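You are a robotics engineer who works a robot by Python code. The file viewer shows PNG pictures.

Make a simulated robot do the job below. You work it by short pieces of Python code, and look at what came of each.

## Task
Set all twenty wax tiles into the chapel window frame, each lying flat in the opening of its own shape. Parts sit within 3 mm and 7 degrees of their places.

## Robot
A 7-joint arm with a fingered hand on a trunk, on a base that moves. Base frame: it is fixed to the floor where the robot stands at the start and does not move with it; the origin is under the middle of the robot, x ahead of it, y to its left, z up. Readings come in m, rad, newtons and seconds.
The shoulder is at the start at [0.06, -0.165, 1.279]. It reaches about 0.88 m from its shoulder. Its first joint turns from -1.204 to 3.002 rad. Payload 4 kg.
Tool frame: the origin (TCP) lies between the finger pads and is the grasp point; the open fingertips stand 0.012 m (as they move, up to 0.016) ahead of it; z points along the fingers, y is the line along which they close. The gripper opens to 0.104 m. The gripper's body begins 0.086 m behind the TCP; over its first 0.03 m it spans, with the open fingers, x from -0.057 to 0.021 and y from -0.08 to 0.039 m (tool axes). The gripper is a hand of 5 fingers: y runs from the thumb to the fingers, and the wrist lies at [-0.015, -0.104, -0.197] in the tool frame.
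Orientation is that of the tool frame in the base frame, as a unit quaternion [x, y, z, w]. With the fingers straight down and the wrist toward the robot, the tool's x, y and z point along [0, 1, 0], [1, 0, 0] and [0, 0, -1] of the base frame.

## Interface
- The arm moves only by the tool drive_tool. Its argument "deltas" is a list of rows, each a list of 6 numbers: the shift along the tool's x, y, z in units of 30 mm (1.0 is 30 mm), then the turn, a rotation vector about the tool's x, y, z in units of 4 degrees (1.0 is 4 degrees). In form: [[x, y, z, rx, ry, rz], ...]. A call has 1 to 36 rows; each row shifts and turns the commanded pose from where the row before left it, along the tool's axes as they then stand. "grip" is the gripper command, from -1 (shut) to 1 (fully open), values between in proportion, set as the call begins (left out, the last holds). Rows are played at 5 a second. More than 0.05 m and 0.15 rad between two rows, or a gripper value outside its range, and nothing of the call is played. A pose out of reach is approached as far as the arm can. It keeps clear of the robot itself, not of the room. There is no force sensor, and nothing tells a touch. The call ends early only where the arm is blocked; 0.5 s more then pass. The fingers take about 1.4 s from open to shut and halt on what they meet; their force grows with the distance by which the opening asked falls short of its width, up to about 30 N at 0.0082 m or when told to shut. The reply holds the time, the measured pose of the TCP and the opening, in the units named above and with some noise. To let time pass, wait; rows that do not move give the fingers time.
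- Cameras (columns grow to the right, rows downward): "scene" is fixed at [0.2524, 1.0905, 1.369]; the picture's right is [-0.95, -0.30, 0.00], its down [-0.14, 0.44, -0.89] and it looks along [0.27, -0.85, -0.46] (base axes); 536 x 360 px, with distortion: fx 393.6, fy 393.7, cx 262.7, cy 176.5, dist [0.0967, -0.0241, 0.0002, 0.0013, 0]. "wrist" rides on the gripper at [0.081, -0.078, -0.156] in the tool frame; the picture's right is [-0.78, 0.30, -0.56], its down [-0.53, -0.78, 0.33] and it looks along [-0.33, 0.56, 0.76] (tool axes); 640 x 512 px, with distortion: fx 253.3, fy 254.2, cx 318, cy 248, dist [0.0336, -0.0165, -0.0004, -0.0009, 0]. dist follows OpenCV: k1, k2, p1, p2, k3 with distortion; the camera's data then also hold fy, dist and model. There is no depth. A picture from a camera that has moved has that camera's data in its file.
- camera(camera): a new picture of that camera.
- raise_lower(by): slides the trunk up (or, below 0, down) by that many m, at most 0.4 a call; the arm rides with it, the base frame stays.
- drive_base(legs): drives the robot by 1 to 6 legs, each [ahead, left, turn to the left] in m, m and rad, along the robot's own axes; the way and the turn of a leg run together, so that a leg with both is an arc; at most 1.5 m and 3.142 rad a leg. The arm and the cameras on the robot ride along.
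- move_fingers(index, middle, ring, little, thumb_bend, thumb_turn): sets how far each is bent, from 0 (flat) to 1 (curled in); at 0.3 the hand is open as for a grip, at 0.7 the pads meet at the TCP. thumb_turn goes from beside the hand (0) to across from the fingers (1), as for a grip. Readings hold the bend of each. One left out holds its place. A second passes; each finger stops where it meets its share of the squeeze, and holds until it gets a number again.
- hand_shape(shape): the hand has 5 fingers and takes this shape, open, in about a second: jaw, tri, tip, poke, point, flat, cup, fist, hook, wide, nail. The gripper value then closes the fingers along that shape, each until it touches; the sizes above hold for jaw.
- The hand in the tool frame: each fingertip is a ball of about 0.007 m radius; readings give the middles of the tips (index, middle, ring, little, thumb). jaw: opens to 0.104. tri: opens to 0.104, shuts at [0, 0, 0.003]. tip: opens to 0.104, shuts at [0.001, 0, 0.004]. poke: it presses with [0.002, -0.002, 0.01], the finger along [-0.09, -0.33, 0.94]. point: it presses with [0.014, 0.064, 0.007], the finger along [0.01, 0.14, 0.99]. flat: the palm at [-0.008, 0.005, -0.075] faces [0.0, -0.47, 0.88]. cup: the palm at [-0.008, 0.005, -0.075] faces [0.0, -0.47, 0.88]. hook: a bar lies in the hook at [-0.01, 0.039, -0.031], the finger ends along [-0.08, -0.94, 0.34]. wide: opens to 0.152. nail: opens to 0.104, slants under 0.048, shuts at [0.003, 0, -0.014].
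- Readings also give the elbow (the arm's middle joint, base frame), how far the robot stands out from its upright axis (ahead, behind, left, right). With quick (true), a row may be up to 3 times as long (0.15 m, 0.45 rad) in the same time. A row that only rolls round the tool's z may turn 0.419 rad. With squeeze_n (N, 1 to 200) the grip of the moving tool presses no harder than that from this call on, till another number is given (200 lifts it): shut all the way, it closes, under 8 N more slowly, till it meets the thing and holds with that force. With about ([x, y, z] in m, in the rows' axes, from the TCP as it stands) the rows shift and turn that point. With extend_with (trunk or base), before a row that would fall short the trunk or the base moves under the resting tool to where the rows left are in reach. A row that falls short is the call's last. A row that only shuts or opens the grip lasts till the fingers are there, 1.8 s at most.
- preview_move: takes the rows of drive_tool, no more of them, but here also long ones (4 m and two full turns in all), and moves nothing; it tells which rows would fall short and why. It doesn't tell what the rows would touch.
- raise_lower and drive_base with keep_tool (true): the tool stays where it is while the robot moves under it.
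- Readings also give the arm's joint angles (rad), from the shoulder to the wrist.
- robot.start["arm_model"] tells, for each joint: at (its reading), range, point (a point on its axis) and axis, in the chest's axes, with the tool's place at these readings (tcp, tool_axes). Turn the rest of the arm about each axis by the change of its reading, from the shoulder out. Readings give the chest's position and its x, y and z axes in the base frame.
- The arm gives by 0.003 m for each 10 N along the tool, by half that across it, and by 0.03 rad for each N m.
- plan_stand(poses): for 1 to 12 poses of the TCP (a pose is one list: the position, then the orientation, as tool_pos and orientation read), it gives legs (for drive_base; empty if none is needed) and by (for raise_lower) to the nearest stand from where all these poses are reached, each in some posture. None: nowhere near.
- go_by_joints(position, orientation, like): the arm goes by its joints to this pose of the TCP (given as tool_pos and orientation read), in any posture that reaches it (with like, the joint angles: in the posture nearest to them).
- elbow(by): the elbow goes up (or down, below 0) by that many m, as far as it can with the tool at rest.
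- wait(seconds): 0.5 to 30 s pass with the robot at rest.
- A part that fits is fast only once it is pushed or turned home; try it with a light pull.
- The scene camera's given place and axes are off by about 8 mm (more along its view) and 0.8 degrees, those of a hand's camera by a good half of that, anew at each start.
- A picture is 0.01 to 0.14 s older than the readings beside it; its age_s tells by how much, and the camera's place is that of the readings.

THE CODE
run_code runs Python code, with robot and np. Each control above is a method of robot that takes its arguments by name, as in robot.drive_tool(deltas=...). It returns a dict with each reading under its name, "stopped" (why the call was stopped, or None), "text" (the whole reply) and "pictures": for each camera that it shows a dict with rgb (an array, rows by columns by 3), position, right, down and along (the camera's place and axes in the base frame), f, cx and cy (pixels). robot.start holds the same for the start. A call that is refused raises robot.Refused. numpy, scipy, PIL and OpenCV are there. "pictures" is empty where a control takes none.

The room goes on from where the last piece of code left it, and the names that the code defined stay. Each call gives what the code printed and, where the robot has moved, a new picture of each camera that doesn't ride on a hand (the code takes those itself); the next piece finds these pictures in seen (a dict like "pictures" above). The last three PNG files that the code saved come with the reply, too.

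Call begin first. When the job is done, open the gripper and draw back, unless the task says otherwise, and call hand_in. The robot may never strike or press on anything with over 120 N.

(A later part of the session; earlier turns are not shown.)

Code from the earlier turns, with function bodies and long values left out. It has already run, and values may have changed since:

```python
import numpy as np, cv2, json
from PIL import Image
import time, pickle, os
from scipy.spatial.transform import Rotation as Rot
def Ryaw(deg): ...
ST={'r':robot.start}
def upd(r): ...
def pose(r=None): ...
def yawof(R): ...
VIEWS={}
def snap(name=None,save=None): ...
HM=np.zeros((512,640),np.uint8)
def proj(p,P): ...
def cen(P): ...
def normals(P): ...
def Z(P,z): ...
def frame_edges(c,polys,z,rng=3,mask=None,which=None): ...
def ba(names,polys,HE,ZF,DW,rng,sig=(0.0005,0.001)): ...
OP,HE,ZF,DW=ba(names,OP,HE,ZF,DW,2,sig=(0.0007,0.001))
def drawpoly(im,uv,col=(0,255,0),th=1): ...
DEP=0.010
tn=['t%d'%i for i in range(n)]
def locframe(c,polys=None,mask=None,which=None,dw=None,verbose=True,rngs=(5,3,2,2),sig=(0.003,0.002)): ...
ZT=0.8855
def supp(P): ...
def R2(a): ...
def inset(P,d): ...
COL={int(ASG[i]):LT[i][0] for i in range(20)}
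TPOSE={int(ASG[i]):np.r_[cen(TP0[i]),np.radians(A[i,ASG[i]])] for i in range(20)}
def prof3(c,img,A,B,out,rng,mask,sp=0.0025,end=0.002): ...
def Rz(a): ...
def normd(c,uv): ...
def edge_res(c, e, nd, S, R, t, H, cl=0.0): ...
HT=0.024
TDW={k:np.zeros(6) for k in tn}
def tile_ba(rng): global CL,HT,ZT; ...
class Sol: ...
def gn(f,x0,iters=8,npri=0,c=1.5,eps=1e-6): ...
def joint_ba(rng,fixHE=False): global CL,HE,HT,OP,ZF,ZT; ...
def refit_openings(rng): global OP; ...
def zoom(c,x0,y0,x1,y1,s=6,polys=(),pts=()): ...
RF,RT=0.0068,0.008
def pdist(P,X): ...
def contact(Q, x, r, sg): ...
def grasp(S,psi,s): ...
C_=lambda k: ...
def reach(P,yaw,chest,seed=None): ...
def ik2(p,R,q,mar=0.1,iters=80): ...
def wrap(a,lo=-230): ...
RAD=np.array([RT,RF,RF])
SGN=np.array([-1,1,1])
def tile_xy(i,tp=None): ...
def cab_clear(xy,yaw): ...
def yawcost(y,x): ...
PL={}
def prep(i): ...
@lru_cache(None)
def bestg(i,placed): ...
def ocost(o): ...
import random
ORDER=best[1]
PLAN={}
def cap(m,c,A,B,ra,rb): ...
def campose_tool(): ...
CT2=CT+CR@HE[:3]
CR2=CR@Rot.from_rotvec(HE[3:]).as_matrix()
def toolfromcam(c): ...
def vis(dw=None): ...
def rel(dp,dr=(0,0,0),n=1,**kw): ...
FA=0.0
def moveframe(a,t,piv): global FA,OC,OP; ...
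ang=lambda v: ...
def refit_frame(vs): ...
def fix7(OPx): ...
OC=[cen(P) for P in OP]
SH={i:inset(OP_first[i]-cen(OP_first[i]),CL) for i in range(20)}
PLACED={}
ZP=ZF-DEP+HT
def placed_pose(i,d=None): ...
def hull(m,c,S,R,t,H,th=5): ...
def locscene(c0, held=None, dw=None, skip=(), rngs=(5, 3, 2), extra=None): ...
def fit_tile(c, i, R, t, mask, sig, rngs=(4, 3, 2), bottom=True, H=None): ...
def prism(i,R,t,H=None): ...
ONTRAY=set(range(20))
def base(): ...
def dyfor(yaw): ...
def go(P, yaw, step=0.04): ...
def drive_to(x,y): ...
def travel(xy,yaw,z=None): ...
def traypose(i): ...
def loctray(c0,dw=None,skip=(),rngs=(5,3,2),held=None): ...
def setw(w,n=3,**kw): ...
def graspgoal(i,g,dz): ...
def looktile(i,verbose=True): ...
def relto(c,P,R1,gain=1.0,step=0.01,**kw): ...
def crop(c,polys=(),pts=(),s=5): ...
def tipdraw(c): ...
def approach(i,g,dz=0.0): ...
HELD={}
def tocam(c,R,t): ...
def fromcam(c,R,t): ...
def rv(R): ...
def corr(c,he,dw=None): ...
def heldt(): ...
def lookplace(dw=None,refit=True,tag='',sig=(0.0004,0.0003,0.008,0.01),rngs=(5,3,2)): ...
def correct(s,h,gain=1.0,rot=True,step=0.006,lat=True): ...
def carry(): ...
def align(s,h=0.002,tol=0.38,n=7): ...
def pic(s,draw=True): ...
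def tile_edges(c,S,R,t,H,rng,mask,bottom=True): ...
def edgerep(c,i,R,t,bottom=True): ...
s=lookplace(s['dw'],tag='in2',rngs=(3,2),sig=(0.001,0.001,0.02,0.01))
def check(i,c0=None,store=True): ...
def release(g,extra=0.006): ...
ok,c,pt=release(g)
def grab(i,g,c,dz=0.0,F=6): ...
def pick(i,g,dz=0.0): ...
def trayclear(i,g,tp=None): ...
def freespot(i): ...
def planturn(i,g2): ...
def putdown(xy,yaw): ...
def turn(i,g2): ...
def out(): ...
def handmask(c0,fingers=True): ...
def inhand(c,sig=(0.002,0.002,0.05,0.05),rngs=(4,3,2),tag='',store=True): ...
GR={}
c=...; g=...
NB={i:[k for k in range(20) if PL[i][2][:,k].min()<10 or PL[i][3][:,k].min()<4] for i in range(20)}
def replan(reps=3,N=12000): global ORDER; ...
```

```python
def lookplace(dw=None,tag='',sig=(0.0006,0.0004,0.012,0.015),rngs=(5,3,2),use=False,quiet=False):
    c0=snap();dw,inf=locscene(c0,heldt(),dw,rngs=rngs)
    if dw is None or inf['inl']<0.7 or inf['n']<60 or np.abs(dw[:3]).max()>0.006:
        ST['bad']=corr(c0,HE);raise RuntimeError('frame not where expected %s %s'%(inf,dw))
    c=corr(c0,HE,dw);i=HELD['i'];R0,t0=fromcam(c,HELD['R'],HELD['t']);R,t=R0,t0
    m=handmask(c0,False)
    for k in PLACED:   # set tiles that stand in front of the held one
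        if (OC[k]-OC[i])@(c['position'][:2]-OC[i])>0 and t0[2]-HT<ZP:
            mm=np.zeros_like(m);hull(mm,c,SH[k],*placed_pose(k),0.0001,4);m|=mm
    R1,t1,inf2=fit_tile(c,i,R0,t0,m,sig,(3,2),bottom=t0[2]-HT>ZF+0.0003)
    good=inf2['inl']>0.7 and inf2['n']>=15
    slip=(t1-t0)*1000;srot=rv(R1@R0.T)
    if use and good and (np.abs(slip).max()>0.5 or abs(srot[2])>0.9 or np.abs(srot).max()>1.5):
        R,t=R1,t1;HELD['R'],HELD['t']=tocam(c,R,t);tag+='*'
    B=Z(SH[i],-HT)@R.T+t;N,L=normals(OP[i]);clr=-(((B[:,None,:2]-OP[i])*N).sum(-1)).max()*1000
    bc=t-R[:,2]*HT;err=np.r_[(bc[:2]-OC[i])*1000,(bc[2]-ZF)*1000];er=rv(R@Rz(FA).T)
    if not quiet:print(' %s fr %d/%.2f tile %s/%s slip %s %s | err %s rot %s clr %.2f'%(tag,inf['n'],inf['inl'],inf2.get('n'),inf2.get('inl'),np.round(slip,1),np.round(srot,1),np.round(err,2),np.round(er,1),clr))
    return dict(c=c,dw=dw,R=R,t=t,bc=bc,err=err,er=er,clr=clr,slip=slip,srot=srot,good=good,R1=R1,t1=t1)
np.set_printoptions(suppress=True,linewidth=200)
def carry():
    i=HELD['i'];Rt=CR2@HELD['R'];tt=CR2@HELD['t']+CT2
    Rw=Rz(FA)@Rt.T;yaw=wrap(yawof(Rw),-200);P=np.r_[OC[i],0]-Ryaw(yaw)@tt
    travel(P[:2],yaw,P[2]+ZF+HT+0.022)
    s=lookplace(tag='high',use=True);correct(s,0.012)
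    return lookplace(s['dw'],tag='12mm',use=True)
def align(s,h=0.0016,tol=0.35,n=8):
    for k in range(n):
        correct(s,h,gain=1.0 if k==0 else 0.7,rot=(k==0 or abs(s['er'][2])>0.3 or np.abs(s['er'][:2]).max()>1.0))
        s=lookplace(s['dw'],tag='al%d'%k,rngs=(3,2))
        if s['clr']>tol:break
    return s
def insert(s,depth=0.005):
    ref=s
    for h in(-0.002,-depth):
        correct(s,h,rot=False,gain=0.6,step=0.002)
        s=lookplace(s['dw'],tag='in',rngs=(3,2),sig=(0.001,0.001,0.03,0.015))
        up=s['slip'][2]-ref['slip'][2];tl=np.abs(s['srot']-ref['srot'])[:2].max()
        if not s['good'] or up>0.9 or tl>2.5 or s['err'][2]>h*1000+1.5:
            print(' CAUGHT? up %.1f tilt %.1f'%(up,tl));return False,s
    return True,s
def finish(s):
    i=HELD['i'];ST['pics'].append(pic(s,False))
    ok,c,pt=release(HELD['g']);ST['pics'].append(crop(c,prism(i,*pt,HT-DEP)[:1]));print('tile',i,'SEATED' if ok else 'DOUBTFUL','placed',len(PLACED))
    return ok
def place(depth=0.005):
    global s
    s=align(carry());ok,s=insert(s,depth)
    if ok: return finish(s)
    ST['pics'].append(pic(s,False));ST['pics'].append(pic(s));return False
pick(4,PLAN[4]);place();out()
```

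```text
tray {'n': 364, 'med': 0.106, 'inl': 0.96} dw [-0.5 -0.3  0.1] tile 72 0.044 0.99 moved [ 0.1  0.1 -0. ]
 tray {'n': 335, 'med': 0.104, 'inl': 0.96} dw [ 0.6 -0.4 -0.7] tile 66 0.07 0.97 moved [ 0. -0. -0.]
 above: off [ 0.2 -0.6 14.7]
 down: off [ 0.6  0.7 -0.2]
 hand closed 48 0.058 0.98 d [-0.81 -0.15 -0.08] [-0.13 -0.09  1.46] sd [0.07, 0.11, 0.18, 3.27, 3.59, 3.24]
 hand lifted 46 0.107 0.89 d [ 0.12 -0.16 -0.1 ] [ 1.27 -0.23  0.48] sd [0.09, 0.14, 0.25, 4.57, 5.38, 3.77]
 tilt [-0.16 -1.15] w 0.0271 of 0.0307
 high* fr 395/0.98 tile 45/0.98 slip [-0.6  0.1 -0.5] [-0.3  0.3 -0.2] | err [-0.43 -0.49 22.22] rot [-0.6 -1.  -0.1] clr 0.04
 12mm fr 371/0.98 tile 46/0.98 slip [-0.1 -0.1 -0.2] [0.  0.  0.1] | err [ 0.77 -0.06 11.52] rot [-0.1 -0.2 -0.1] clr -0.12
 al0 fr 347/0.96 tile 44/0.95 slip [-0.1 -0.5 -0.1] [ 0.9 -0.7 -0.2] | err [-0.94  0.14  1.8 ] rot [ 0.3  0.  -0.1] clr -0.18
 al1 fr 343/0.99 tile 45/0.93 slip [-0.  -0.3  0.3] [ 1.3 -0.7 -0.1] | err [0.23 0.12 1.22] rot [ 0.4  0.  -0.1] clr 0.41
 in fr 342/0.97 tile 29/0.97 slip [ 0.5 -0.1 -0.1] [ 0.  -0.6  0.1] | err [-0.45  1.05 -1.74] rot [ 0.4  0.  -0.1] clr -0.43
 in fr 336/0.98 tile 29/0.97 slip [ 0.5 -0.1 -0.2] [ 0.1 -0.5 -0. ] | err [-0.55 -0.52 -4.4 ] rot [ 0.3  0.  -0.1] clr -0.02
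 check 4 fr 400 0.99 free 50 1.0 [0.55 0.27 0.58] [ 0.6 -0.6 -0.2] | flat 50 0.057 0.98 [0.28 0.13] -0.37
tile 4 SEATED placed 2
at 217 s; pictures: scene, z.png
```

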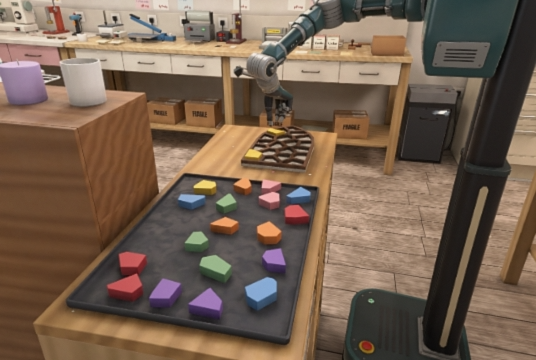

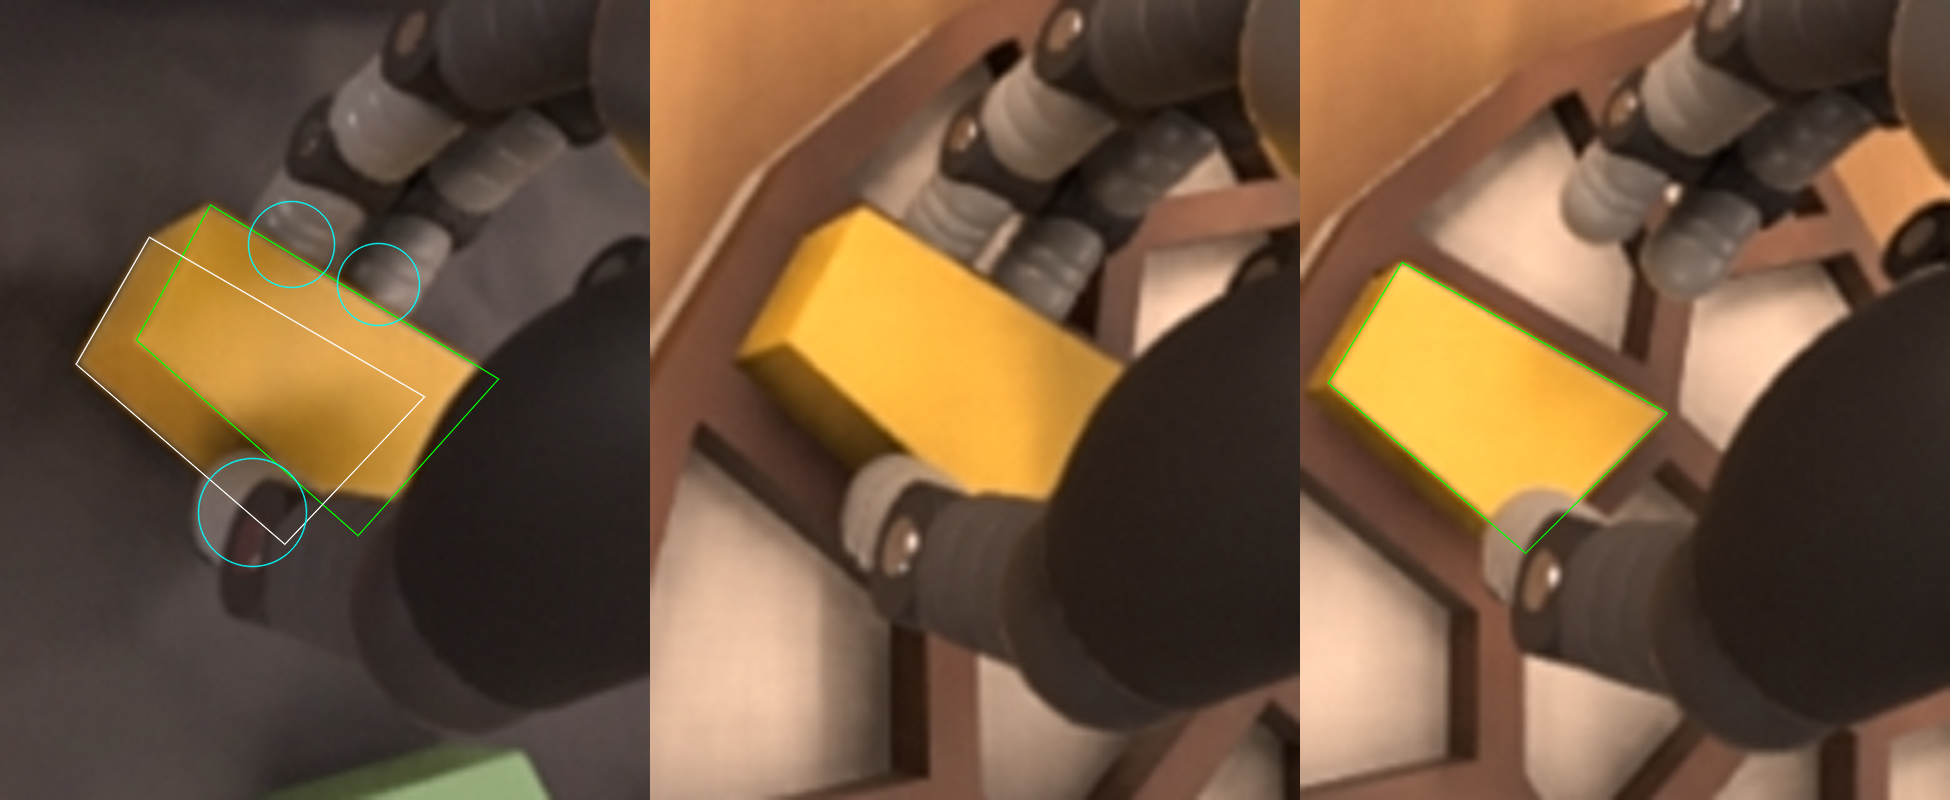

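```python
pick(2,PLAN[2]);place();out()
```

```text
tray {'n': 509, 'med': 0.134, 'inl': 0.92} dw [ 0.5 -0.9 -0.1] tile 83 0.095 1.0 moved [0.1 0.1 0.1]
 tray {'n': 492, 'med': 0.136, 'inl': 0.91} dw [ 0.9 -1.1  0.2] tile 83 0.125 0.98 moved [-0.   0.  -0.1]
 above: off [-0.7 -0.8 14.4]
 down: off [ 0.2 -0.3 -0.3]
 hand closed 72 0.128 0.93 d [ 0.24 -0.32 -0.1 ] [ 0.46 -0.29  0.11] sd [0.06, 0.08, 0.15, 2.86, 3.37, 2.66]
 hand lifted 65 0.124 0.91 d [-0.11 -0.08 -0.12] [ 0.66 -1.03  0.25] sd [0.08, 0.09, 0.19, 3.64, 4.74, 2.93]
 tilt [-1.36 -1.17] w 0.0379 of 0.0408
 high* fr 378/0.98 tile 69/0.94 slip [ 0.2  0.3 -0.1] [1.2 1.8 0.2] | err [-0.41  0.17 21.35] rot [ 0.5 -0.5  0.2] clr 0.14
 12mm fr 348/0.99 tile 66/0.95 slip [0.1 0.1 0.2] [ 0.3  0.2 -0.1] | err [ 1.04  0.11 12.67] rot [-0.1 -0.1  0.2] clr -0.44
 al0 fr 328/0.98 tile 64/0.92 slip [0.  0.1 0.1] [ 0.4  0.8 -0.3] | err [ 0.13 -0.31  2.01] rot [-0.1 -0.1  0.2] clr 0.21
 al1 fr 341/0.99 tile 64/0.94 slip [0.  0.1 0.1] [ 0.4  0.8 -0.3] | err [ 0.16 -0.33  2.08] rot [-0.  -0.1  0.2] clr 0.19
 al2 fr 336/0.98 tile 62/0.9 slip [0.1 0.  0.2] [ 0.4  0.6 -0.9] | err [-0.28 -0.32  1.16] rot [-0.  -0.1  0.2] clr 0.19
 al3 fr 339/0.97 tile 65/0.85 slip [ 0.1 -0.   0.2] [ 0.4  0.7 -0.8] | err [-0.24 -0.33  1.22] rot [-0.  -0.1  0.2] clr 0.21
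 al4 fr 329/0.98 tile 60/0.88 slip [-0.  -0.2 -0.1] [ 0.4  1.1 -0.9] | err [ 0.58 -0.26  1.6 ] rot [-0.  -0.1  0.2] clr 0.05
 al5 fr 330/0.98 tile 72/0.75 slip [0.2 0.1 0.4] [ 0.7  0.7 -0.8] | err [-0.13  0.49  2.04] rot [-0.  -0.1  0.2] clr 0.12
 al6 fr 329/0.97 tile 70/0.84 slip [-0.1 -0.2  0.1] [ 1.3 -0.8 -0.6] | err [-0.38  0.24  1.28] rot [-0.  -0.1  0.2] clr 0.15
 al7 fr 336/0.97 tile 70/0.77 slip [-0.2 -0.4 -0.1] [ 1.3 -0.5 -0.5] | err [0.49 0.27 1.78] rot [-0.  -0.1  0.2] clr 0.10
 in fr 332/0.98 tile 49/0.94 slip [ 0.1 -0.   0.4] [ 1.3 -1.1 -0.3] | err [-0.09 -0.24 -2.19] rot [-0.1 -0.1  0.2] clr 0.34
 in fr 337/0.97 tile 50/0.92 slip [-0.1 -0.1 -0.1] [ 1.1 -0.5 -0.3] | err [-0.19  0.37 -4.8 ] rot [-0.1 -0.1  0.2] clr 0.24
 check 2 fr 384 0.97 free 49 1.0 [ 0.02  0.38 -0.2 ] [ 0.9 -0.2  0.8] | flat 49 0.101 0.94 [0.02 0.44] 0.83
tile 2 SEATED placed 3
at 260 s; pictures: scene, z.png
```

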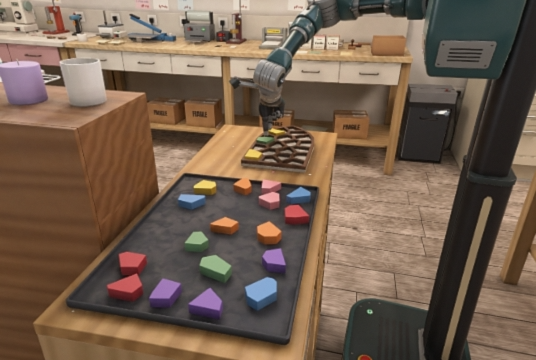

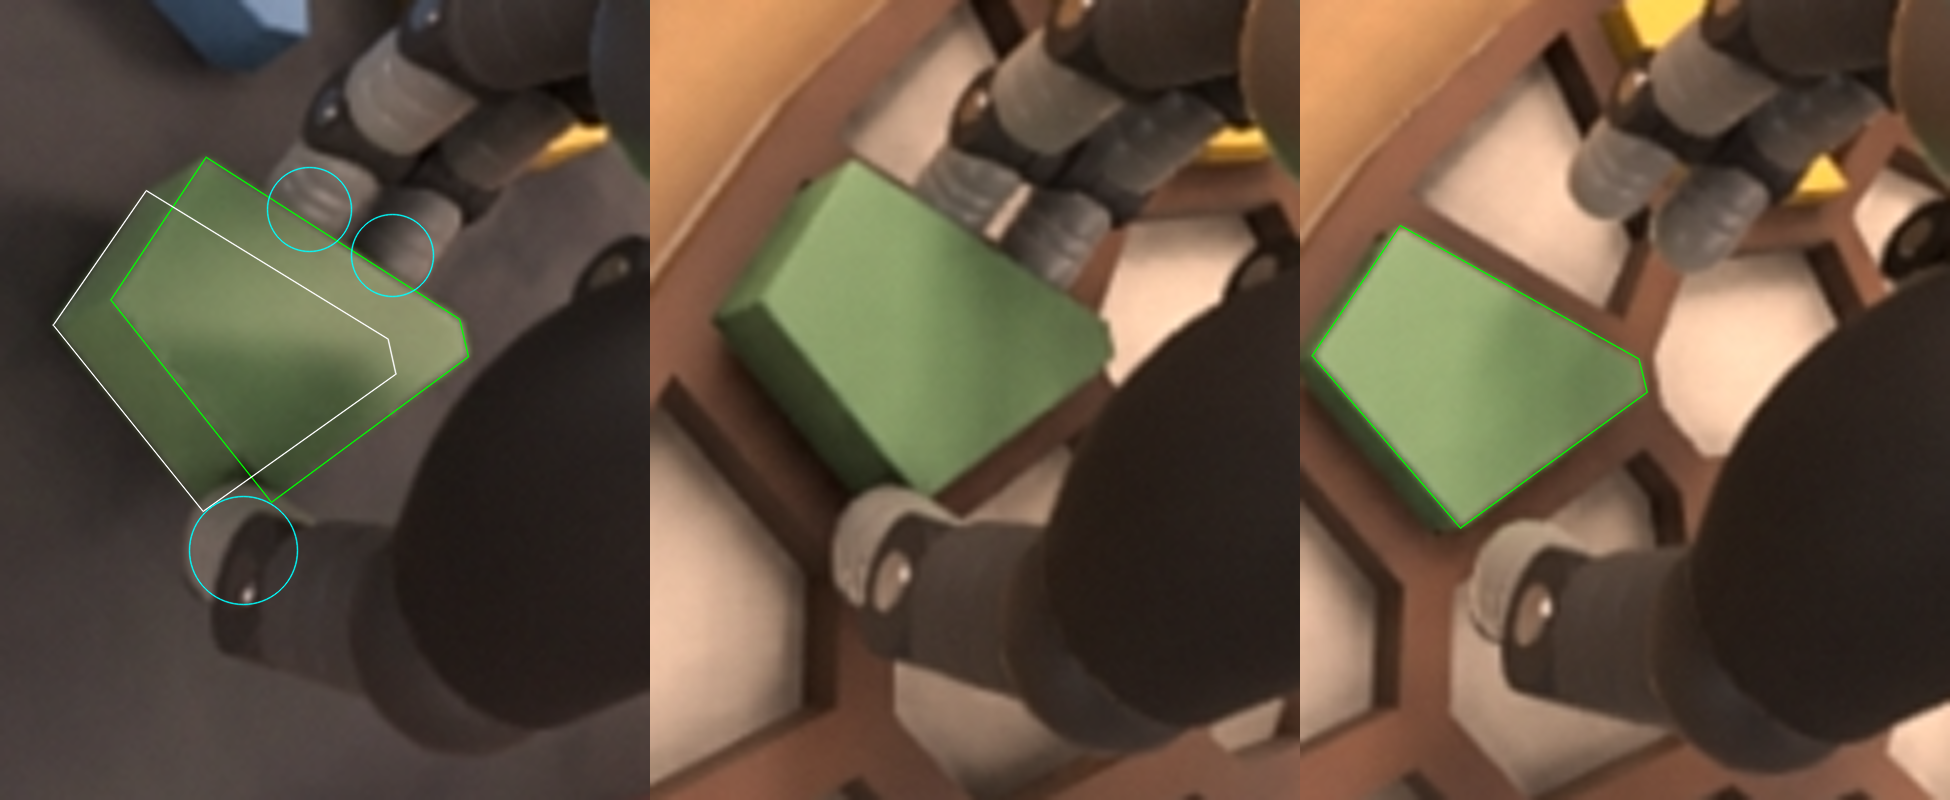

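```python
def place(depth=0.005,tol=0.18):
    global s
    s=align(carry(),tol=tol);ok,s=insert(s,depth)
    if ok: return finish(s)
    ST['pics'].append(pic(s,False));ST['pics'].append(pic(s));return False
def job(i,dz=0.0,depth=None):
    g=PLAN[i];P,y=graspgoal(i,g,0)
    if yawcost(y,P[0])>50 or cab_clear(P[:2],y)<0.015 or trayclear(i,g)<2.5: turn(i,g)
    print('clear on tray %.1f'%trayclear(i,g));assert trayclear(i,g)>2.5
    pick(i,g,dz);ok=place(depth or 0.005);out();return ok
job(13)
```

```text
turn 13 q0 16 pick -39 put 6 then -160 spot [0.57 0.34] 0.066
 tray {'n': 274, 'med': 0.141, 'inl': 0.96} dw [ 0.7 -0.4 -0.1] tile 71 0.166 0.97 moved [ 0.  -0.1  0.2]
 tray {'n': 234, 'med': 0.164, 'inl': 0.92} dw [ 0.6 -1.2  0.1] tile 78 0.165 0.94 moved [ 0.1 -0.   0.1]
 above: off [-0.  -0.3 13.6]
 down: off [ 0.4 -0.3 -0.5]
 hand closed 53 0.176 0.81 d [-0.41  0.02 -0.12] [-0.08  0.17 -0.61] sd [0.1, 0.12, 0.19, 3.09, 4.7, 3.53]
 hand lifted 50 0.166 0.74 d [ 0.12 -0.12 -0.06] [ 1.93  0.29 -0.15] sd [0.18, 0.15, 0.25, 4.21, 12.65, 6.4]
 tilt [ 0.5  -1.99] w 0.0371 of 0.0430
 put at h 1.4
 tray {'n': 433, 'med': 0.111, 'inl': 0.96} dw [0.5 0.2 0.9] tile 73 0.173 0.99 moved [-0.  -0.4  0.2]
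clear on tray 25.4
 tray {'n': 548, 'med': 0.094, 'inl': 0.98} dw [ 1.2 -0.1 -0.2] tile 72 0.061 0.99 moved [-0.1 -0.1  0. ]
 tray {'n': 542, 'med': 0.09, 'inl': 0.97} dw [0.2 0.2 0.8] tile 70 0.082 0.96 moved [-0.1 -0.  -0. ]
 above: off [ 0.6 -0.2 13.3]
 down: off [-0.2  0.2 -0. ]
 hand closed 52 0.06 0.98 d [ 0.82  0.59 -0.05] [ 0.03 -0.23 -0.74] sd [0.11, 0.06, 0.17, 3.04, 3.16, 3.5]
 hand lifted 51 0.076 1.0 d [ 0.01 -0.14  0.07] [-0.25 -0.65  0.09] sd [0.13, 0.07, 0.22, 3.96, 4.07, 3.56]
 tilt [-0.88  0.25] w 0.0369 of 0.0413
 high* fr 560/0.97 tile 49/0.84 slip [-0.7 -0.2 -0.4] [-0.2 -1.3  0.9] | err [-0.27 -0.75 21.91] rot [ 0.5 -1.5  1.1] clr -0.55
 12mm fr 515/0.95 tile 52/0.94 slip [-0.1 -0.1 -0.3] [-0.1  0.1 -0.2] | err [-0.14  0.64 12.22] rot [ 0.2 -0.1  0. ] clr -0.00
 al0 fr 510/0.94 tile 53/0.85 slip [0.2 0.4 0.4] [ 0.8  1.6 -1.1] | err [0.5  0.18 1.62] rot [ 0.3 -0.2  0. ] clr 0.14
 al1 fr 516/0.93 tile 54/0.8 slip [0.1 0.3 0.2] [ 0.6  1.5 -1. ] | err [ 0.24 -0.09  1.03] rot [ 0.3 -0.2  0. ] clr 0.41
 in fr 535/0.91 tile 34/1.0 slip [ 0.3  0.2 -0.1] [-0.3 -0.7  0.2] | err [-0.1  -0.41 -1.83] rot [ 0.3 -0.2  0. ] clr 0.28
 in fr 541/0.94 tile 34/0.97 slip [ 0.3  0.2 -0.2] [-0.4 -0.5  0.1] | err [-0.77 -0.47 -4.51] rot [ 0.2 -0.2  0. ] clr -0.24
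 check 13 fr 512 0.97 free 32 0.97 [-1.63  0.61  3.17] [-0.5  2.4 -1.3] | flat 22 0.095 0.91 [-0.61 -0.46] -0.34
tile 13 DOUBTFUL placed 3
at 327 s; pictures: scene, z.png
```

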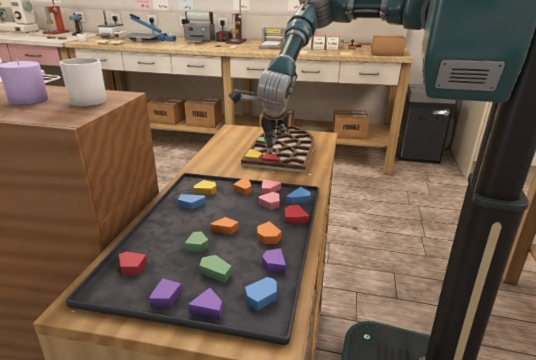

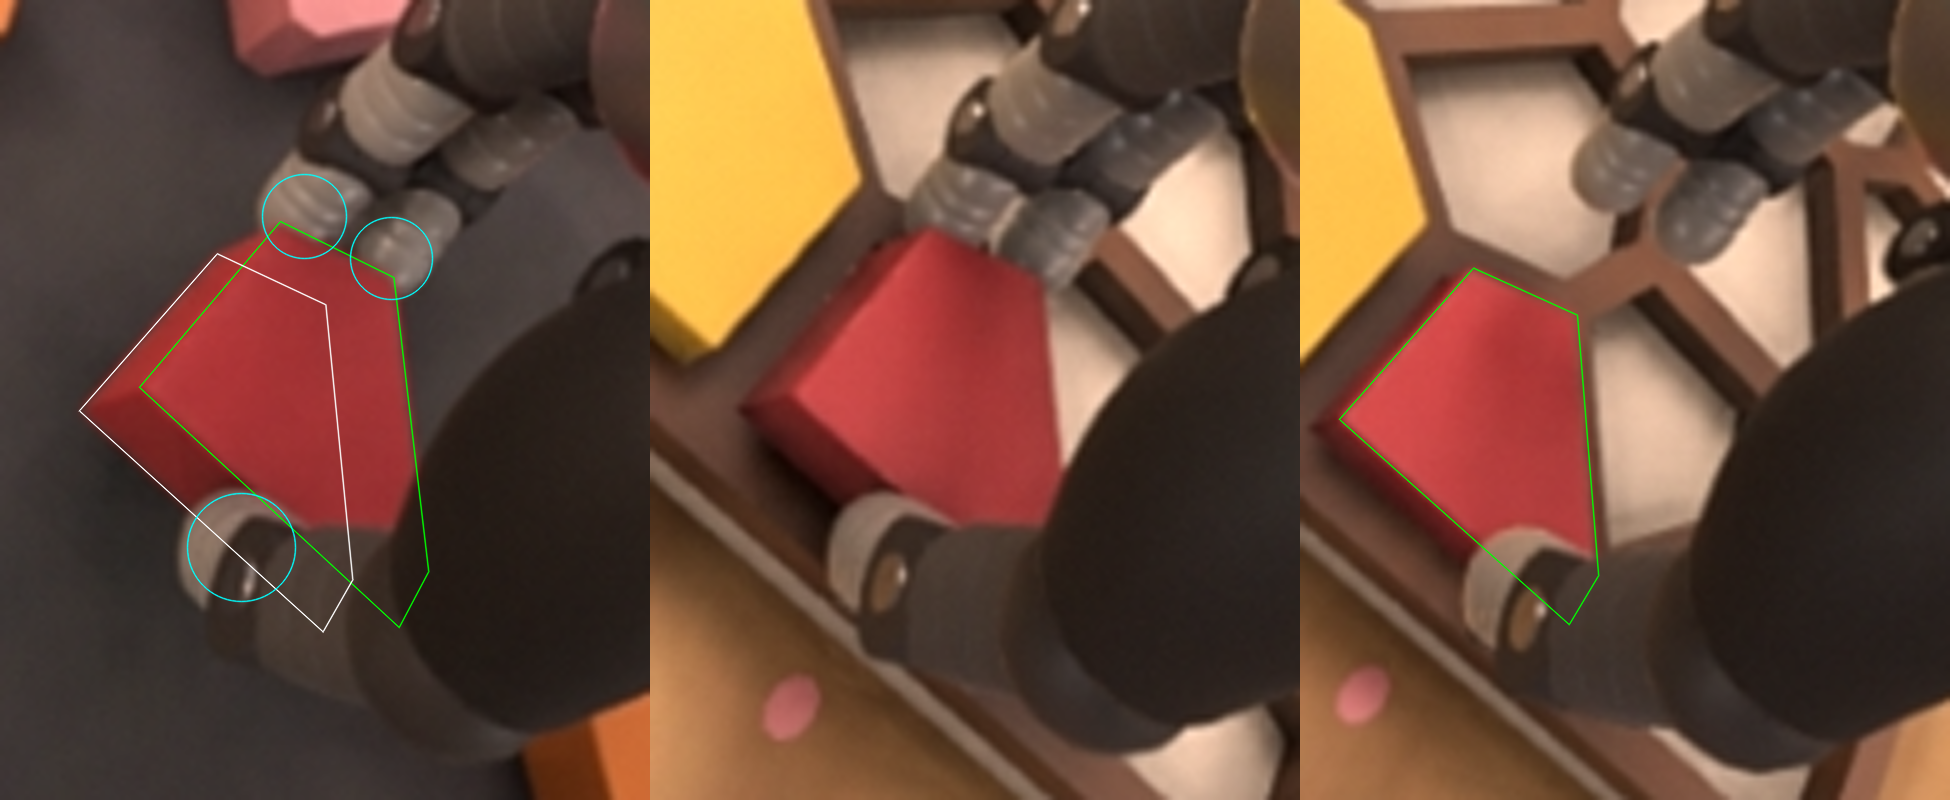

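```python
def multiview(i,cs,sig=(0.001,0.004,0.06,0.03)):
    R0,t0=placed_pose(i,np.zeros(3));x=np.zeros(6);sg=np.array([sig[0],sig[0],sig[1],sig[2],sig[2],sig[3]])
    P=lambda x:(Rot.from_rotvec(x[3:]).as_matrix()@R0,t0+x[:3])
    for rng in(3,2,2):
        E=[(c,tile_edges(c,SH[i],*P(x),HT-DEP,rng,c['mask'],False)) for c in cs];E=[(c,e,normd(c,e[:,2:4])) for c,e in E if len(e)]
        s=gn(lambda x:np.concatenate([edge_res(c,e,nd,SH[i],*P(x),HT)/0.3 for c,e,nd in E]+[x/sg]),x,iters=3,npri=6);x=s.x
    r=np.abs(s.fun[:-6]*0.3)
    return x,len(r),float((r<0.4).mean())
def view(skip=()):
    c0=snap();dw,inf=locscene(c0,skip=skip);c=corr(c0,HE,dw);c['mask']=handmask(c0);c['inf']=inf;return c
def around(c,P,hw=55,s=6,polys=()):
    u=proj(c,P)[0];x0=int(np.clip(u[0]-hw,0,640-2*hw));y0=int(np.clip(u[1]-hw,0,512-2*hw))
    return zoom(c,x0,y0,x0+2*hw,y0+2*hw,s,polys)
cs=[view((13,))]
go([OC[13][0]-0.02,OC[13][1]-0.06,0.93],-72);cs.append(view((13,)))
go([OC[13][0]+0.03,OC[13][1]-0.06,0.93],-15);cs.append(view((13,)))
for i in(13,0,2):
    x,n_,inl=multiview(i,cs);print(i,np.round(x[:3]*1000,2),np.round(np.degrees(x[3:]),2),n_,inl)
Image.fromarray(np.hstack([around(c,np.r_[OC[13],ZP]) for c in cs])).save('z.png')
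c=cs[2];r=prof3(c,c['rgb'].astype(np.float32),*Z(SH[13][1:3],0)@Rz(FA).T+np.r_[OC[13],ZP],np.r_[normals(SH[13])[0][1],0],4,c['mask']);print(np.round(r[3].mean(0)[::2].T))
```

```text
13 [-0.33 -0.55 -0.59] [ 1.03 -0.96 -0.13] 95 1.0
0 [ 0.1   0.12 -0.24] [0.27 0.31 0.57] 159 1.0
2 [ 0.   -0.36 -0.88] [-0.24 -0.12  1.02] 113 0.8672566371681416
[[176. 176. 176. 176. 176. 176. 176. 175. 173. 169. 160. 146. 127. 107.  89.  78.  73.  71.  72.  73.  74.  76.  78.]
 [ 52.  52.  52.  52.  52.  52.  53.  54.  55.  56.  56.  53.  47.  40.  36.  36.  38.  40.  42.  44.  45.  47.  48.]
 [ 52.  52.  52.  52.  52.  52.  53.  53.  54.  55.  53.  49.  41.  32.  26.  24.  25.  27.  28.  30.  31.  32.  33.]]
at 333 s; pictures: scene, z.png
```

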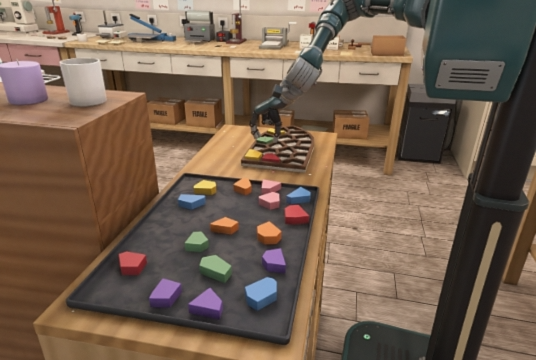

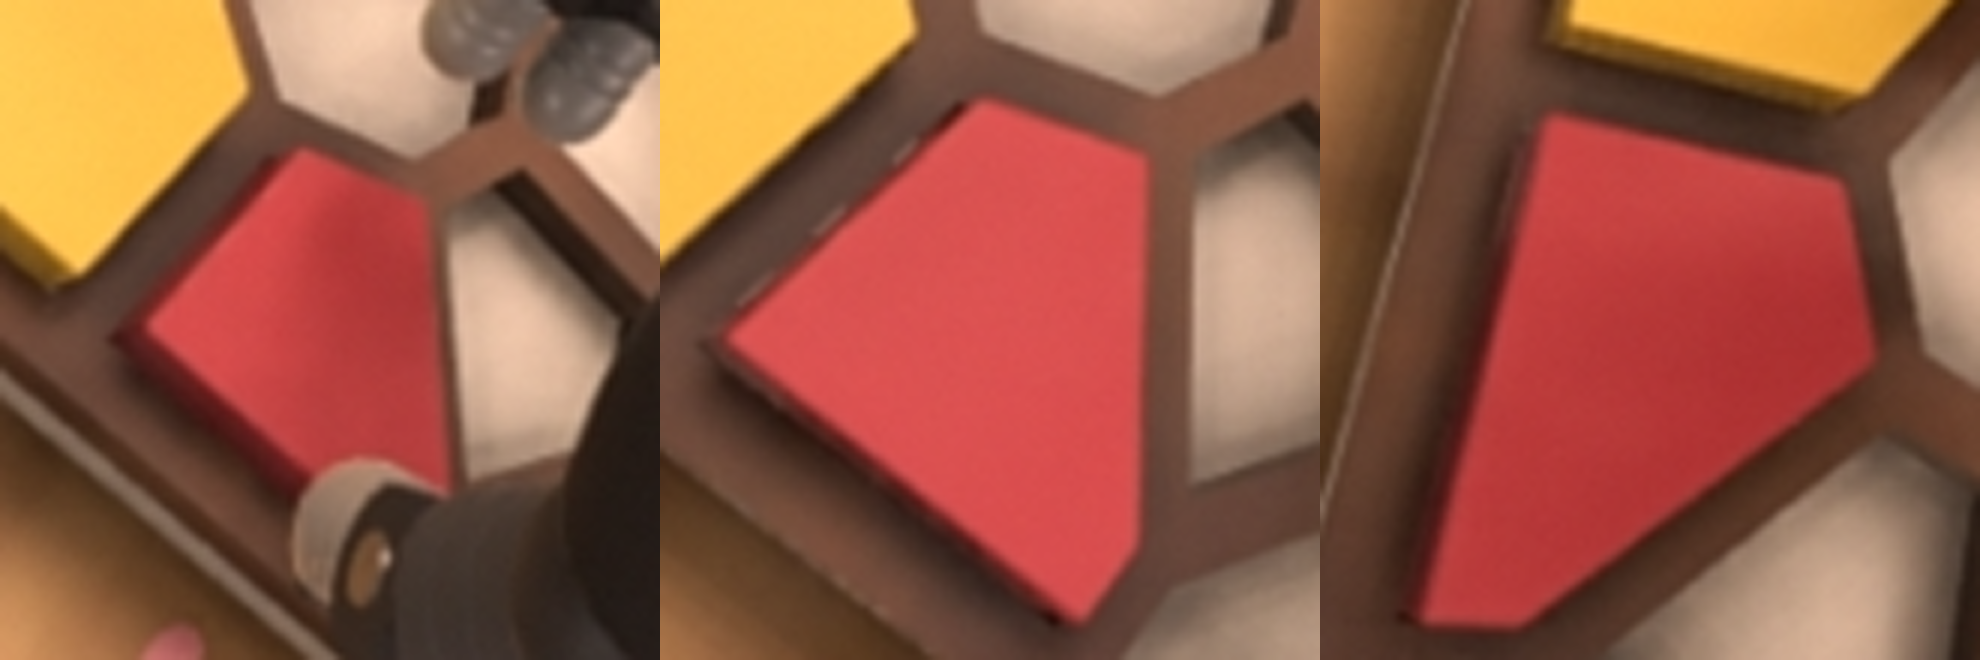

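```python
def store(i,cs):
    x,n_,inl=multiview(i,cs);x2,n2,inl2=multiview(i,cs,(0.001,0.00005,0.0005,0.03))
    print(' check',i,'free',np.round(x[:3]*1000,2),np.round(np.degrees(x[3:]),1),n_,round(inl,2),'flat',np.round(x2[:2]*1000,2),round(np.degrees(x2[5]),2),n2,round(inl2,2))
    ok=inl>0.75 and n_>=35 and abs(x[2])<0.0013 and np.abs(np.degrees(x[3:5])).max()<2.0 and np.abs(x2[:2]).max()<0.0013
    if ok: PLACED[i]=np.r_[R2(-FA)@x2[:2],x2[5]]
    return ok
print(store(13,cs))
def release(g,extra=0.006):
    i=HELD['i'];setw(g['w']+g['du']+extra,n=5)
    rel((0,0,0.03),n=4);HELD.clear()
    cs=[view((i,))];p,R=pose();P=p+R@np.array([-0.035,0.03,0]);P[2]=max(P[2],0.93)
    try: go(P,wrap(yawof(R),-200))
    except RuntimeError as e: print(str(e)[:80])
    cs.append(view((i,)));ST['cs']=cs
    return store(i,cs),cs
def finish(s):
    i=HELD['i'];ST['pics'].append(pic(s,False))
    ok,cs=release(HELD['g']);c=cs[1];u=proj(c,np.r_[OC[i],ZP])[0];x0=int(np.clip(u[0]-65,0,510));y0=int(np.clip(u[1]-80,0,352))
    ST['pics'].append(zoom(c,x0,y0,x0+130,y0+160,5));print('tile',i,'SEATED' if ok else 'DOUBTFUL','placed',len(PLACED))
    return ok
def planturn(i,g2):
    y2=g2['psi']+np.degrees(TPOSE[i][2]);best=(1e9,)
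    for g in GR[i]:
        if g['q0']>20:continue
        P,y1=graspgoal(i,g,0)
        if y1<-130 or y1>30 or cab_clear(P[:2],y1)<0.02 or (P[0]>0.6 and y1<-100): continue
        dl=np.arange(-150,151,5);yp=y1+dl;yq=wrap(y2+dl,-200)
        cc=((yp+50)/50)**4+((yq+50)/50)**4+np.abs(dl)/300
        k=cc.argmin();tot=cc[k]+g['q']/4+((y1+45)/50)**4
        if tot<best[0] and trayclear(i,g)>3: best=(tot,g,y1,dl[k],yp[k],yq[k])
    return best
def out(): Image.fromarray(np.hstack(ST['pics'][-3:])).resize((1365,560) if len(ST['pics'])>=3 else (455*len(ST['pics']),560),Image.LANCZOS).save('z.png')
job(12)
```

```text
check 13 free [-0.33 -0.55 -0.59] [ 1.  -1.  -0.1] 95 1.0 flat [-0.29 -0.31] -0.32 89 0.93
True
turn 12 q0 7 pick 12 put -88 then -12 spot [0.58 0.34] 0.069
 tray {'n': 255, 'med': 0.165, 'inl': 0.81} dw [ 0.3 -0.7 -0. ] tile 80 0.111 1.0 moved [0.1 0.2 0.2]
 tray {'n': 247, 'med': 0.187, 'inl': 0.86} dw [0.2 0.8 0.6] tile 76 0.138 0.93 moved [0.1 0.  0.1]
 above: off [ 0.2 -0.3 15. ]
 down: off [0.3 0.4 0.3]
 hand closed 80 0.124 0.93 d [-2.09 -1.03 -0.4 ] [ 0.19 -0.38  1.22] sd [0.09, 0.06, 0.15, 2.96, 3.04, 2.58]
 hand lifted 79 0.137 0.89 d [-0.05 -0.06 -0.4 ] [-1.05 -0.64  0.37] sd [0.1, 0.08, 0.17, 3.87, 3.94, 2.89]
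 tilt [-0.97  0.9 ] w 0.0578 of 0.0605
 put at h 0.3
 tray {'n': 313, 'med': 0.116, 'inl': 0.92} dw [-1.   0.2 -0.4] tile 71 0.149 1.0 moved [ 0.2 -0.  -0.6]
clear on tray 39.3
 tray {'n': 387, 'med': 0.164, 'inl': 0.88} dw [ 0.8 -0.4 -0.2] tile 57 0.126 1.0 moved [ 0.2  0.2 -0.2]
 tray {'n': 366, 'med': 0.151, 'inl': 0.89} dw [ 1.4 -0.7  0.2] tile 58 0.182 0.88 moved [0.1 0.1 0.1]
 above: off [ 0.3 -1.2 15.1]
 down: off [-0.1  0.1  0.5]
 hand closed 42 0.112 0.95 d [-0.62  0.36 -0.16] [-0.08  0.03 -0.04] sd [0.09, 0.09, 0.18, 4.06, 3.24, 3.28]
 hand lifted 43 0.103 0.88 d [-0.33 -0.35 -0.31] [ 0.59 -0.73  1.12] sd [0.11, 0.11, 0.24, 7.75, 4.71, 3.51]
 tilt [-0.8  -0.49] w 0.0302 of 0.0350
 high fr 1017/0.94 tile 35/0.97 slip [ 0.1 -0.5 -0.4] [ 1.4  0.3 -0.2] | err [-0.07 -0.45 21.14] rot [-0.7 -0.1 -0.2] clr 0.16
 12mm* fr 1004/0.93 tile 36/0.92 slip [ 0.6 -0.6 -0.4] [ 1.4  1.2 -1.3] | err [ 1.58  0.03 12.33] rot [ 1.3  1.2 -1.4] clr -1.32
 al0 fr 1053/0.93 tile 32/0.97 slip [-0.2  0.2 -0.1] [-0.1  0.9  0.5] | err [-0.34  0.62  1.46] rot [ 0.4 -0.2  0. ] clr -0.02
 al1 fr 1050/0.93 tile 32/0.97 slip [-0.2  0.1 -0.1] [0.  1.  0.5] | err [-0.22  0.53  1.54] rot [ 0.4 -0.2  0. ] clr 0.09
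 al2 fr 1038/0.92 tile 30/0.9 slip [-0.4  0.3  0. ] [0.1 1.4 0.2] | err [ 0.78 -0.41  0.89] rot [ 0.4 -0.2  0. ] clr -0.23
 al3 fr 1049/0.92 tile 31/0.97 slip [-0.1  0.2  0.1] [0.5 1.1 0.7] | err [0.27 0.27 2.31] rot [ 0.4 -0.2  0. ] clr 0.38
 in fr 1052/0.93 tile 20/0.9 slip [ 0.   0.1 -0. ] [0.3 1.3 0.7] | err [-0.27 -0.47 -2.11] rot [ 0.4 -0.2  0. ] clr 0.11
 in fr 1052/0.92 tile 20/1.0 slip [-0.4 -0.2  0. ] [0.9 0.1 0.9] | err [ 0.22  0.16 -5.69] rot [ 0.4 -0.2  0. ] clr 0.42
 check 12 free [0.63 0.08 0.19] [ 1.3 -0.5  0.5] 53 1.0 flat [0.61 0.21] 0.64 47 1.0
tile 12 SEATED placed 5
at 400 s; pictures: scene, z.png
```

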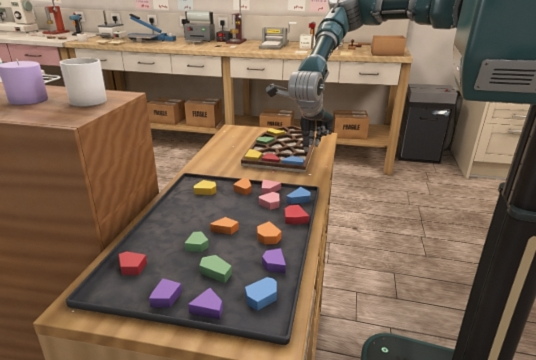

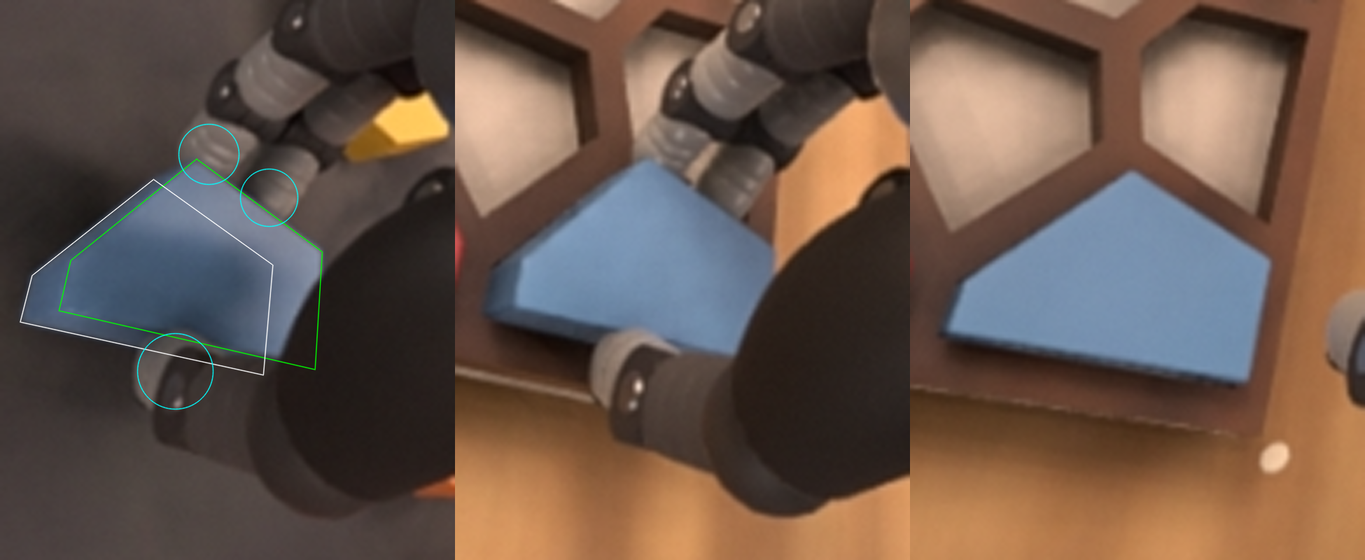

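```python
TP_first=pickle.load(open('model.pkl','rb'))[8];acc={}
for k in tn:
    c=corr(VIEWS[k],HE,TDW[k])
    for i in range(20):
        tp=TP_first[i]
        if i==7 or np.linalg.norm(tp[:2]-c['position'][:2])>0.17: continue
        R,t=Rz(tp[2]),np.r_[tp[:2],ZT];e=tile_edges(c,SH[i],R,t,HT,2,HM)
        if len(e):acc.setdefault(COL[i],[]).append(np.c_[e[:,1],edge_res(c,e,normd(c,e[:,2:4]),SH[i],R,t,HT)])
for col,v in acc.items():
    v=np.vstack(v);print(col,[round(float(np.median(v[v[:,0]==k,1])),2) for k in range(3)])
job(11)
```

```text
blue [-0.04, -0.05, 0.01]
green [0.01, 0.01, -0.03]
pink [0.1, -0.06, 0.09]
orange [0.02, -0.09, 0.04]
yellow [0.05, 0.01, 0.01]
purple [-0.03, -0.18, -0.02]
red [-0.03, -0.05, -0.07]
clear on tray 43.4
 tray {'n': 335, 'med': 0.081, 'inl': 0.97} dw [ 0.4  1.7 -0.1] tile 80 0.08 0.99 moved [ 0.  -0.1  0. ]
 tray {'n': 344, 'med': 0.102, 'inl': 0.94} dw [-0.   0.8  1.5] tile 78 0.121 0.92 moved [0.1 0.  0.2]
 above: off [-0.1 -0.4 14. ]
 down: off [-0.7  0.7 -0.1]
 hand closed 52 0.115 0.9 d [-0.47  0.09  0.02] [-0.57 -0.02 -1.06] sd [0.11, 0.06, 0.17, 3.03, 3.21, 3.26]
 hand lifted 46 0.062 0.89 d [0.06 0.13 0.12] [-1.01 -0.    0.52] sd [0.13, 0.08, 0.23, 4.39, 4.1, 3.43]
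 tilt [-0.11  1.72] w 0.033 of 0.0372
 high* fr 267/0.99 tile 37/0.73 slip [-0.  -0.7 -0.3] [ 2.1 -0.5  0.3] | err [ 0.31 -1.16 21.65] rot [0.5 0.4 0.5] clr -0.74
 12mm fr 249/0.96 tile 43/0.7 slip [-0.1 -0.2 -0.2] [ 0.9 -0.1  0. ] | err [ 0.49  0.69 12.71] rot [ 0.  -0.3 -0. ] clr -0.15
 al0 fr 239/0.95 tile 53/0.64 slip [-0.2  0.6 -0.1] [-1.2  0.1 -0.7] | err [-0.43  1.04  2.04] rot [-0.   0.2  0. ] clr -0.25
 al1 fr 232/0.99 tile 52/0.63 slip [-0.5  0.8  0.2] [-0.5 -0.4 -0.9] | err [0.8  0.05 1.27] rot [-0.1  0.2  0. ] clr -0.12
 al2 fr 236/0.98 tile 49/0.61 slip [-0.5  1.5  0.5] [ 0.8 -0.5 -0. ] | err [ 0.24 -0.5   1.36] rot [-0.1  0.2 -0. ] clr 0.11
 al3 fr 236/0.98 tile 49/0.43 slip [-0.8  1.3  0.7] [ 0.3 -0.7 -1.1] | err [-0.45 -0.22  1.48] rot [-0.1  0.2 -0. ] clr 0.18
 in fr 239/0.95 tile 30/0.8 slip [ 0.1 -0.4 -0.8] [-2.1  0.4 -1.3] | err [-0.48  0.39 -2.46] rot [-0.   0.2 -0. ] clr 0.19
 in fr 252/0.95 tile 32/0.88 slip [-0.3 -0.1 -0.6] [-2.  0. -1.] | err [ 0.31 -0.57 -5.45] rot [0.  0.2 0. ] clr 0.01
 check 11 free [ 0.18 -0.11 -0.95] [ 1.1  1.1 -0.4] 73 0.99 flat [-0.29  0.34] -0.59 71 0.82
tile 11 SEATED placed 6
at 438 s; pictures: scene, z.png
```

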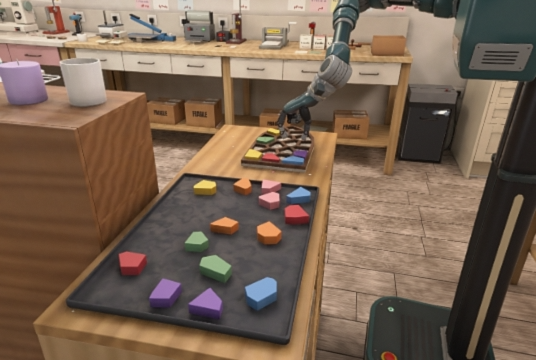

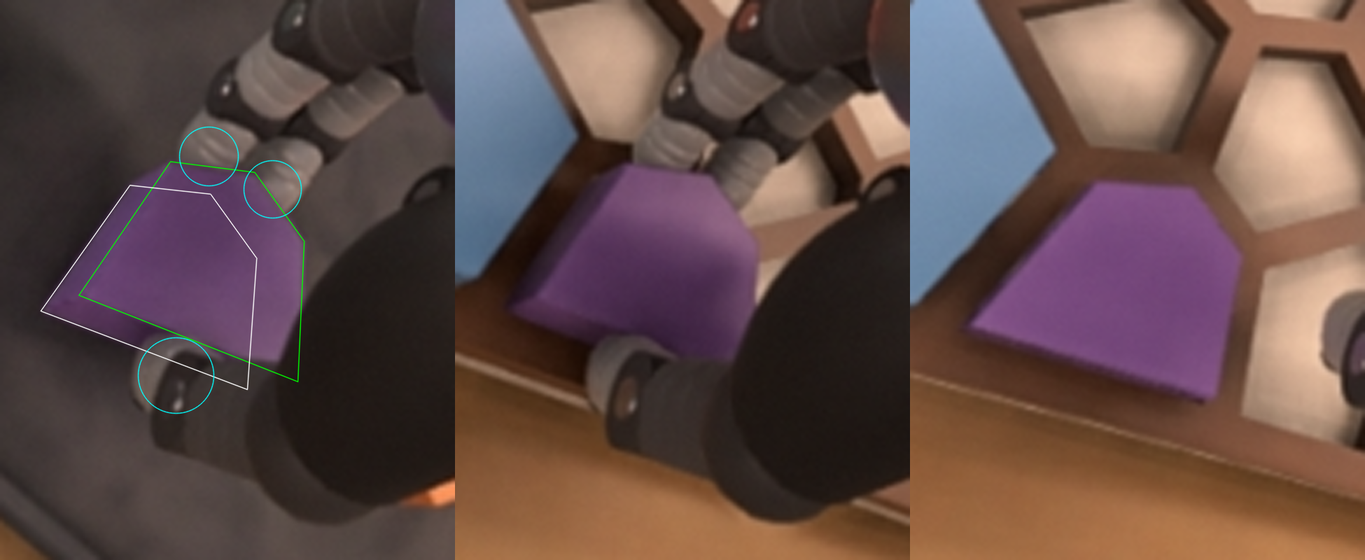

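```python
job(18)
```

```text
clear on tray 8.3
 tray {'n': 500, 'med': 0.098, 'inl': 0.97} dw [-0.1 -0.2  0.7] tile 80 0.061 0.99 moved [-0.1  0.   0.1]
 tray {'n': 483, 'med': 0.108, 'inl': 0.95} dw [ 1.8 -0.4 -0.5] tile 83 0.073 0.94 moved [ 0.   0.  -0.1]
 above: off [-0. -0. 14.]
 down: off [-0.5  0.1  0.2]
 hand closed 54 0.104 0.98 d [-1.04  0.17 -0.05] [0.46 0.15 0.46] sd [0.06, 0.1, 0.16, 2.78, 3.92, 3.56]
 hand lifted 55 0.113 0.98 d [ 0.31  0.06 -0.11] [-0.74  1.81 -0.94] sd [0.06, 0.13, 0.21, 3.26, 5.69, 3.82]
 tilt [2.03 0.3 ] w 0.0388 of 0.0438
 high fr 863/0.90 tile 49/1.0 slip [-0.1 -0.1 -0.3] [ 0.5  0.4 -0.2] | err [-0.07  3.87 22.51] rot [ 1.7 -0.9  0.2] clr -3.26
 12mm fr 830/0.91 tile 53/0.98 slip [-0.1 -0.2 -0.2] [ 0.7  0.5 -0.1] | err [ 0.21 -0.51 12.35] rot [ 0.2  0.1 -0.1] clr 0.13
 al0 fr 797/0.89 tile 54/0.94 slip [-0.2 -0.1 -0.4] [ 0.5  0.4 -0. ] | err [0.55 0.07 1.23] rot [ 0.2  0.  -0.1] clr 0.10
 al1 fr 810/0.88 tile 54/0.94 slip [-0.1 -0.1 -0.3] [ 0.8  0.4 -0.1] | err [0.01 0.64 1.63] rot [ 0.2  0.  -0.1] clr -0.04
 al2 fr 795/0.91 tile 53/0.98 slip [-0.2 -0.1 -0.4] [0.6 0.4 0. ] | err [ 0.21 -0.6   2.06] rot [ 0.2  0.  -0.1] clr 0.04
 al3 fr 783/0.92 tile 53/0.98 slip [-0.2 -0.1 -0.4] [0.5 0.3 0.1] | err [-0.3   0.13  1.39] rot [ 0.2  0.  -0.1] clr 0.31
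 in fr 791/0.90 tile 37/1.0 slip [ 0.2 -0.1  0.1] [ 0.5 -0.   0.1] | err [ 0.11 -0.09 -2.7 ] rot [ 0.2  0.  -0.1] clr 0.47
 in fr 783/0.91 tile 37/1.0 slip [ 0.2 -0.1  0.1] [ 0.6 -0.1  0.2] | err [-0.09 -0.35 -4.53] rot [ 0.2  0.  -0.1] clr 0.28
 check 18 free [-0.29  0.37 -0.38] [ 0. -0.  0.] 92 1.0 flat [-0.1   0.34] 0.05 92 1.0
tile 18 SEATED placed 7
at 474 s; pictures: scene, z.png
```

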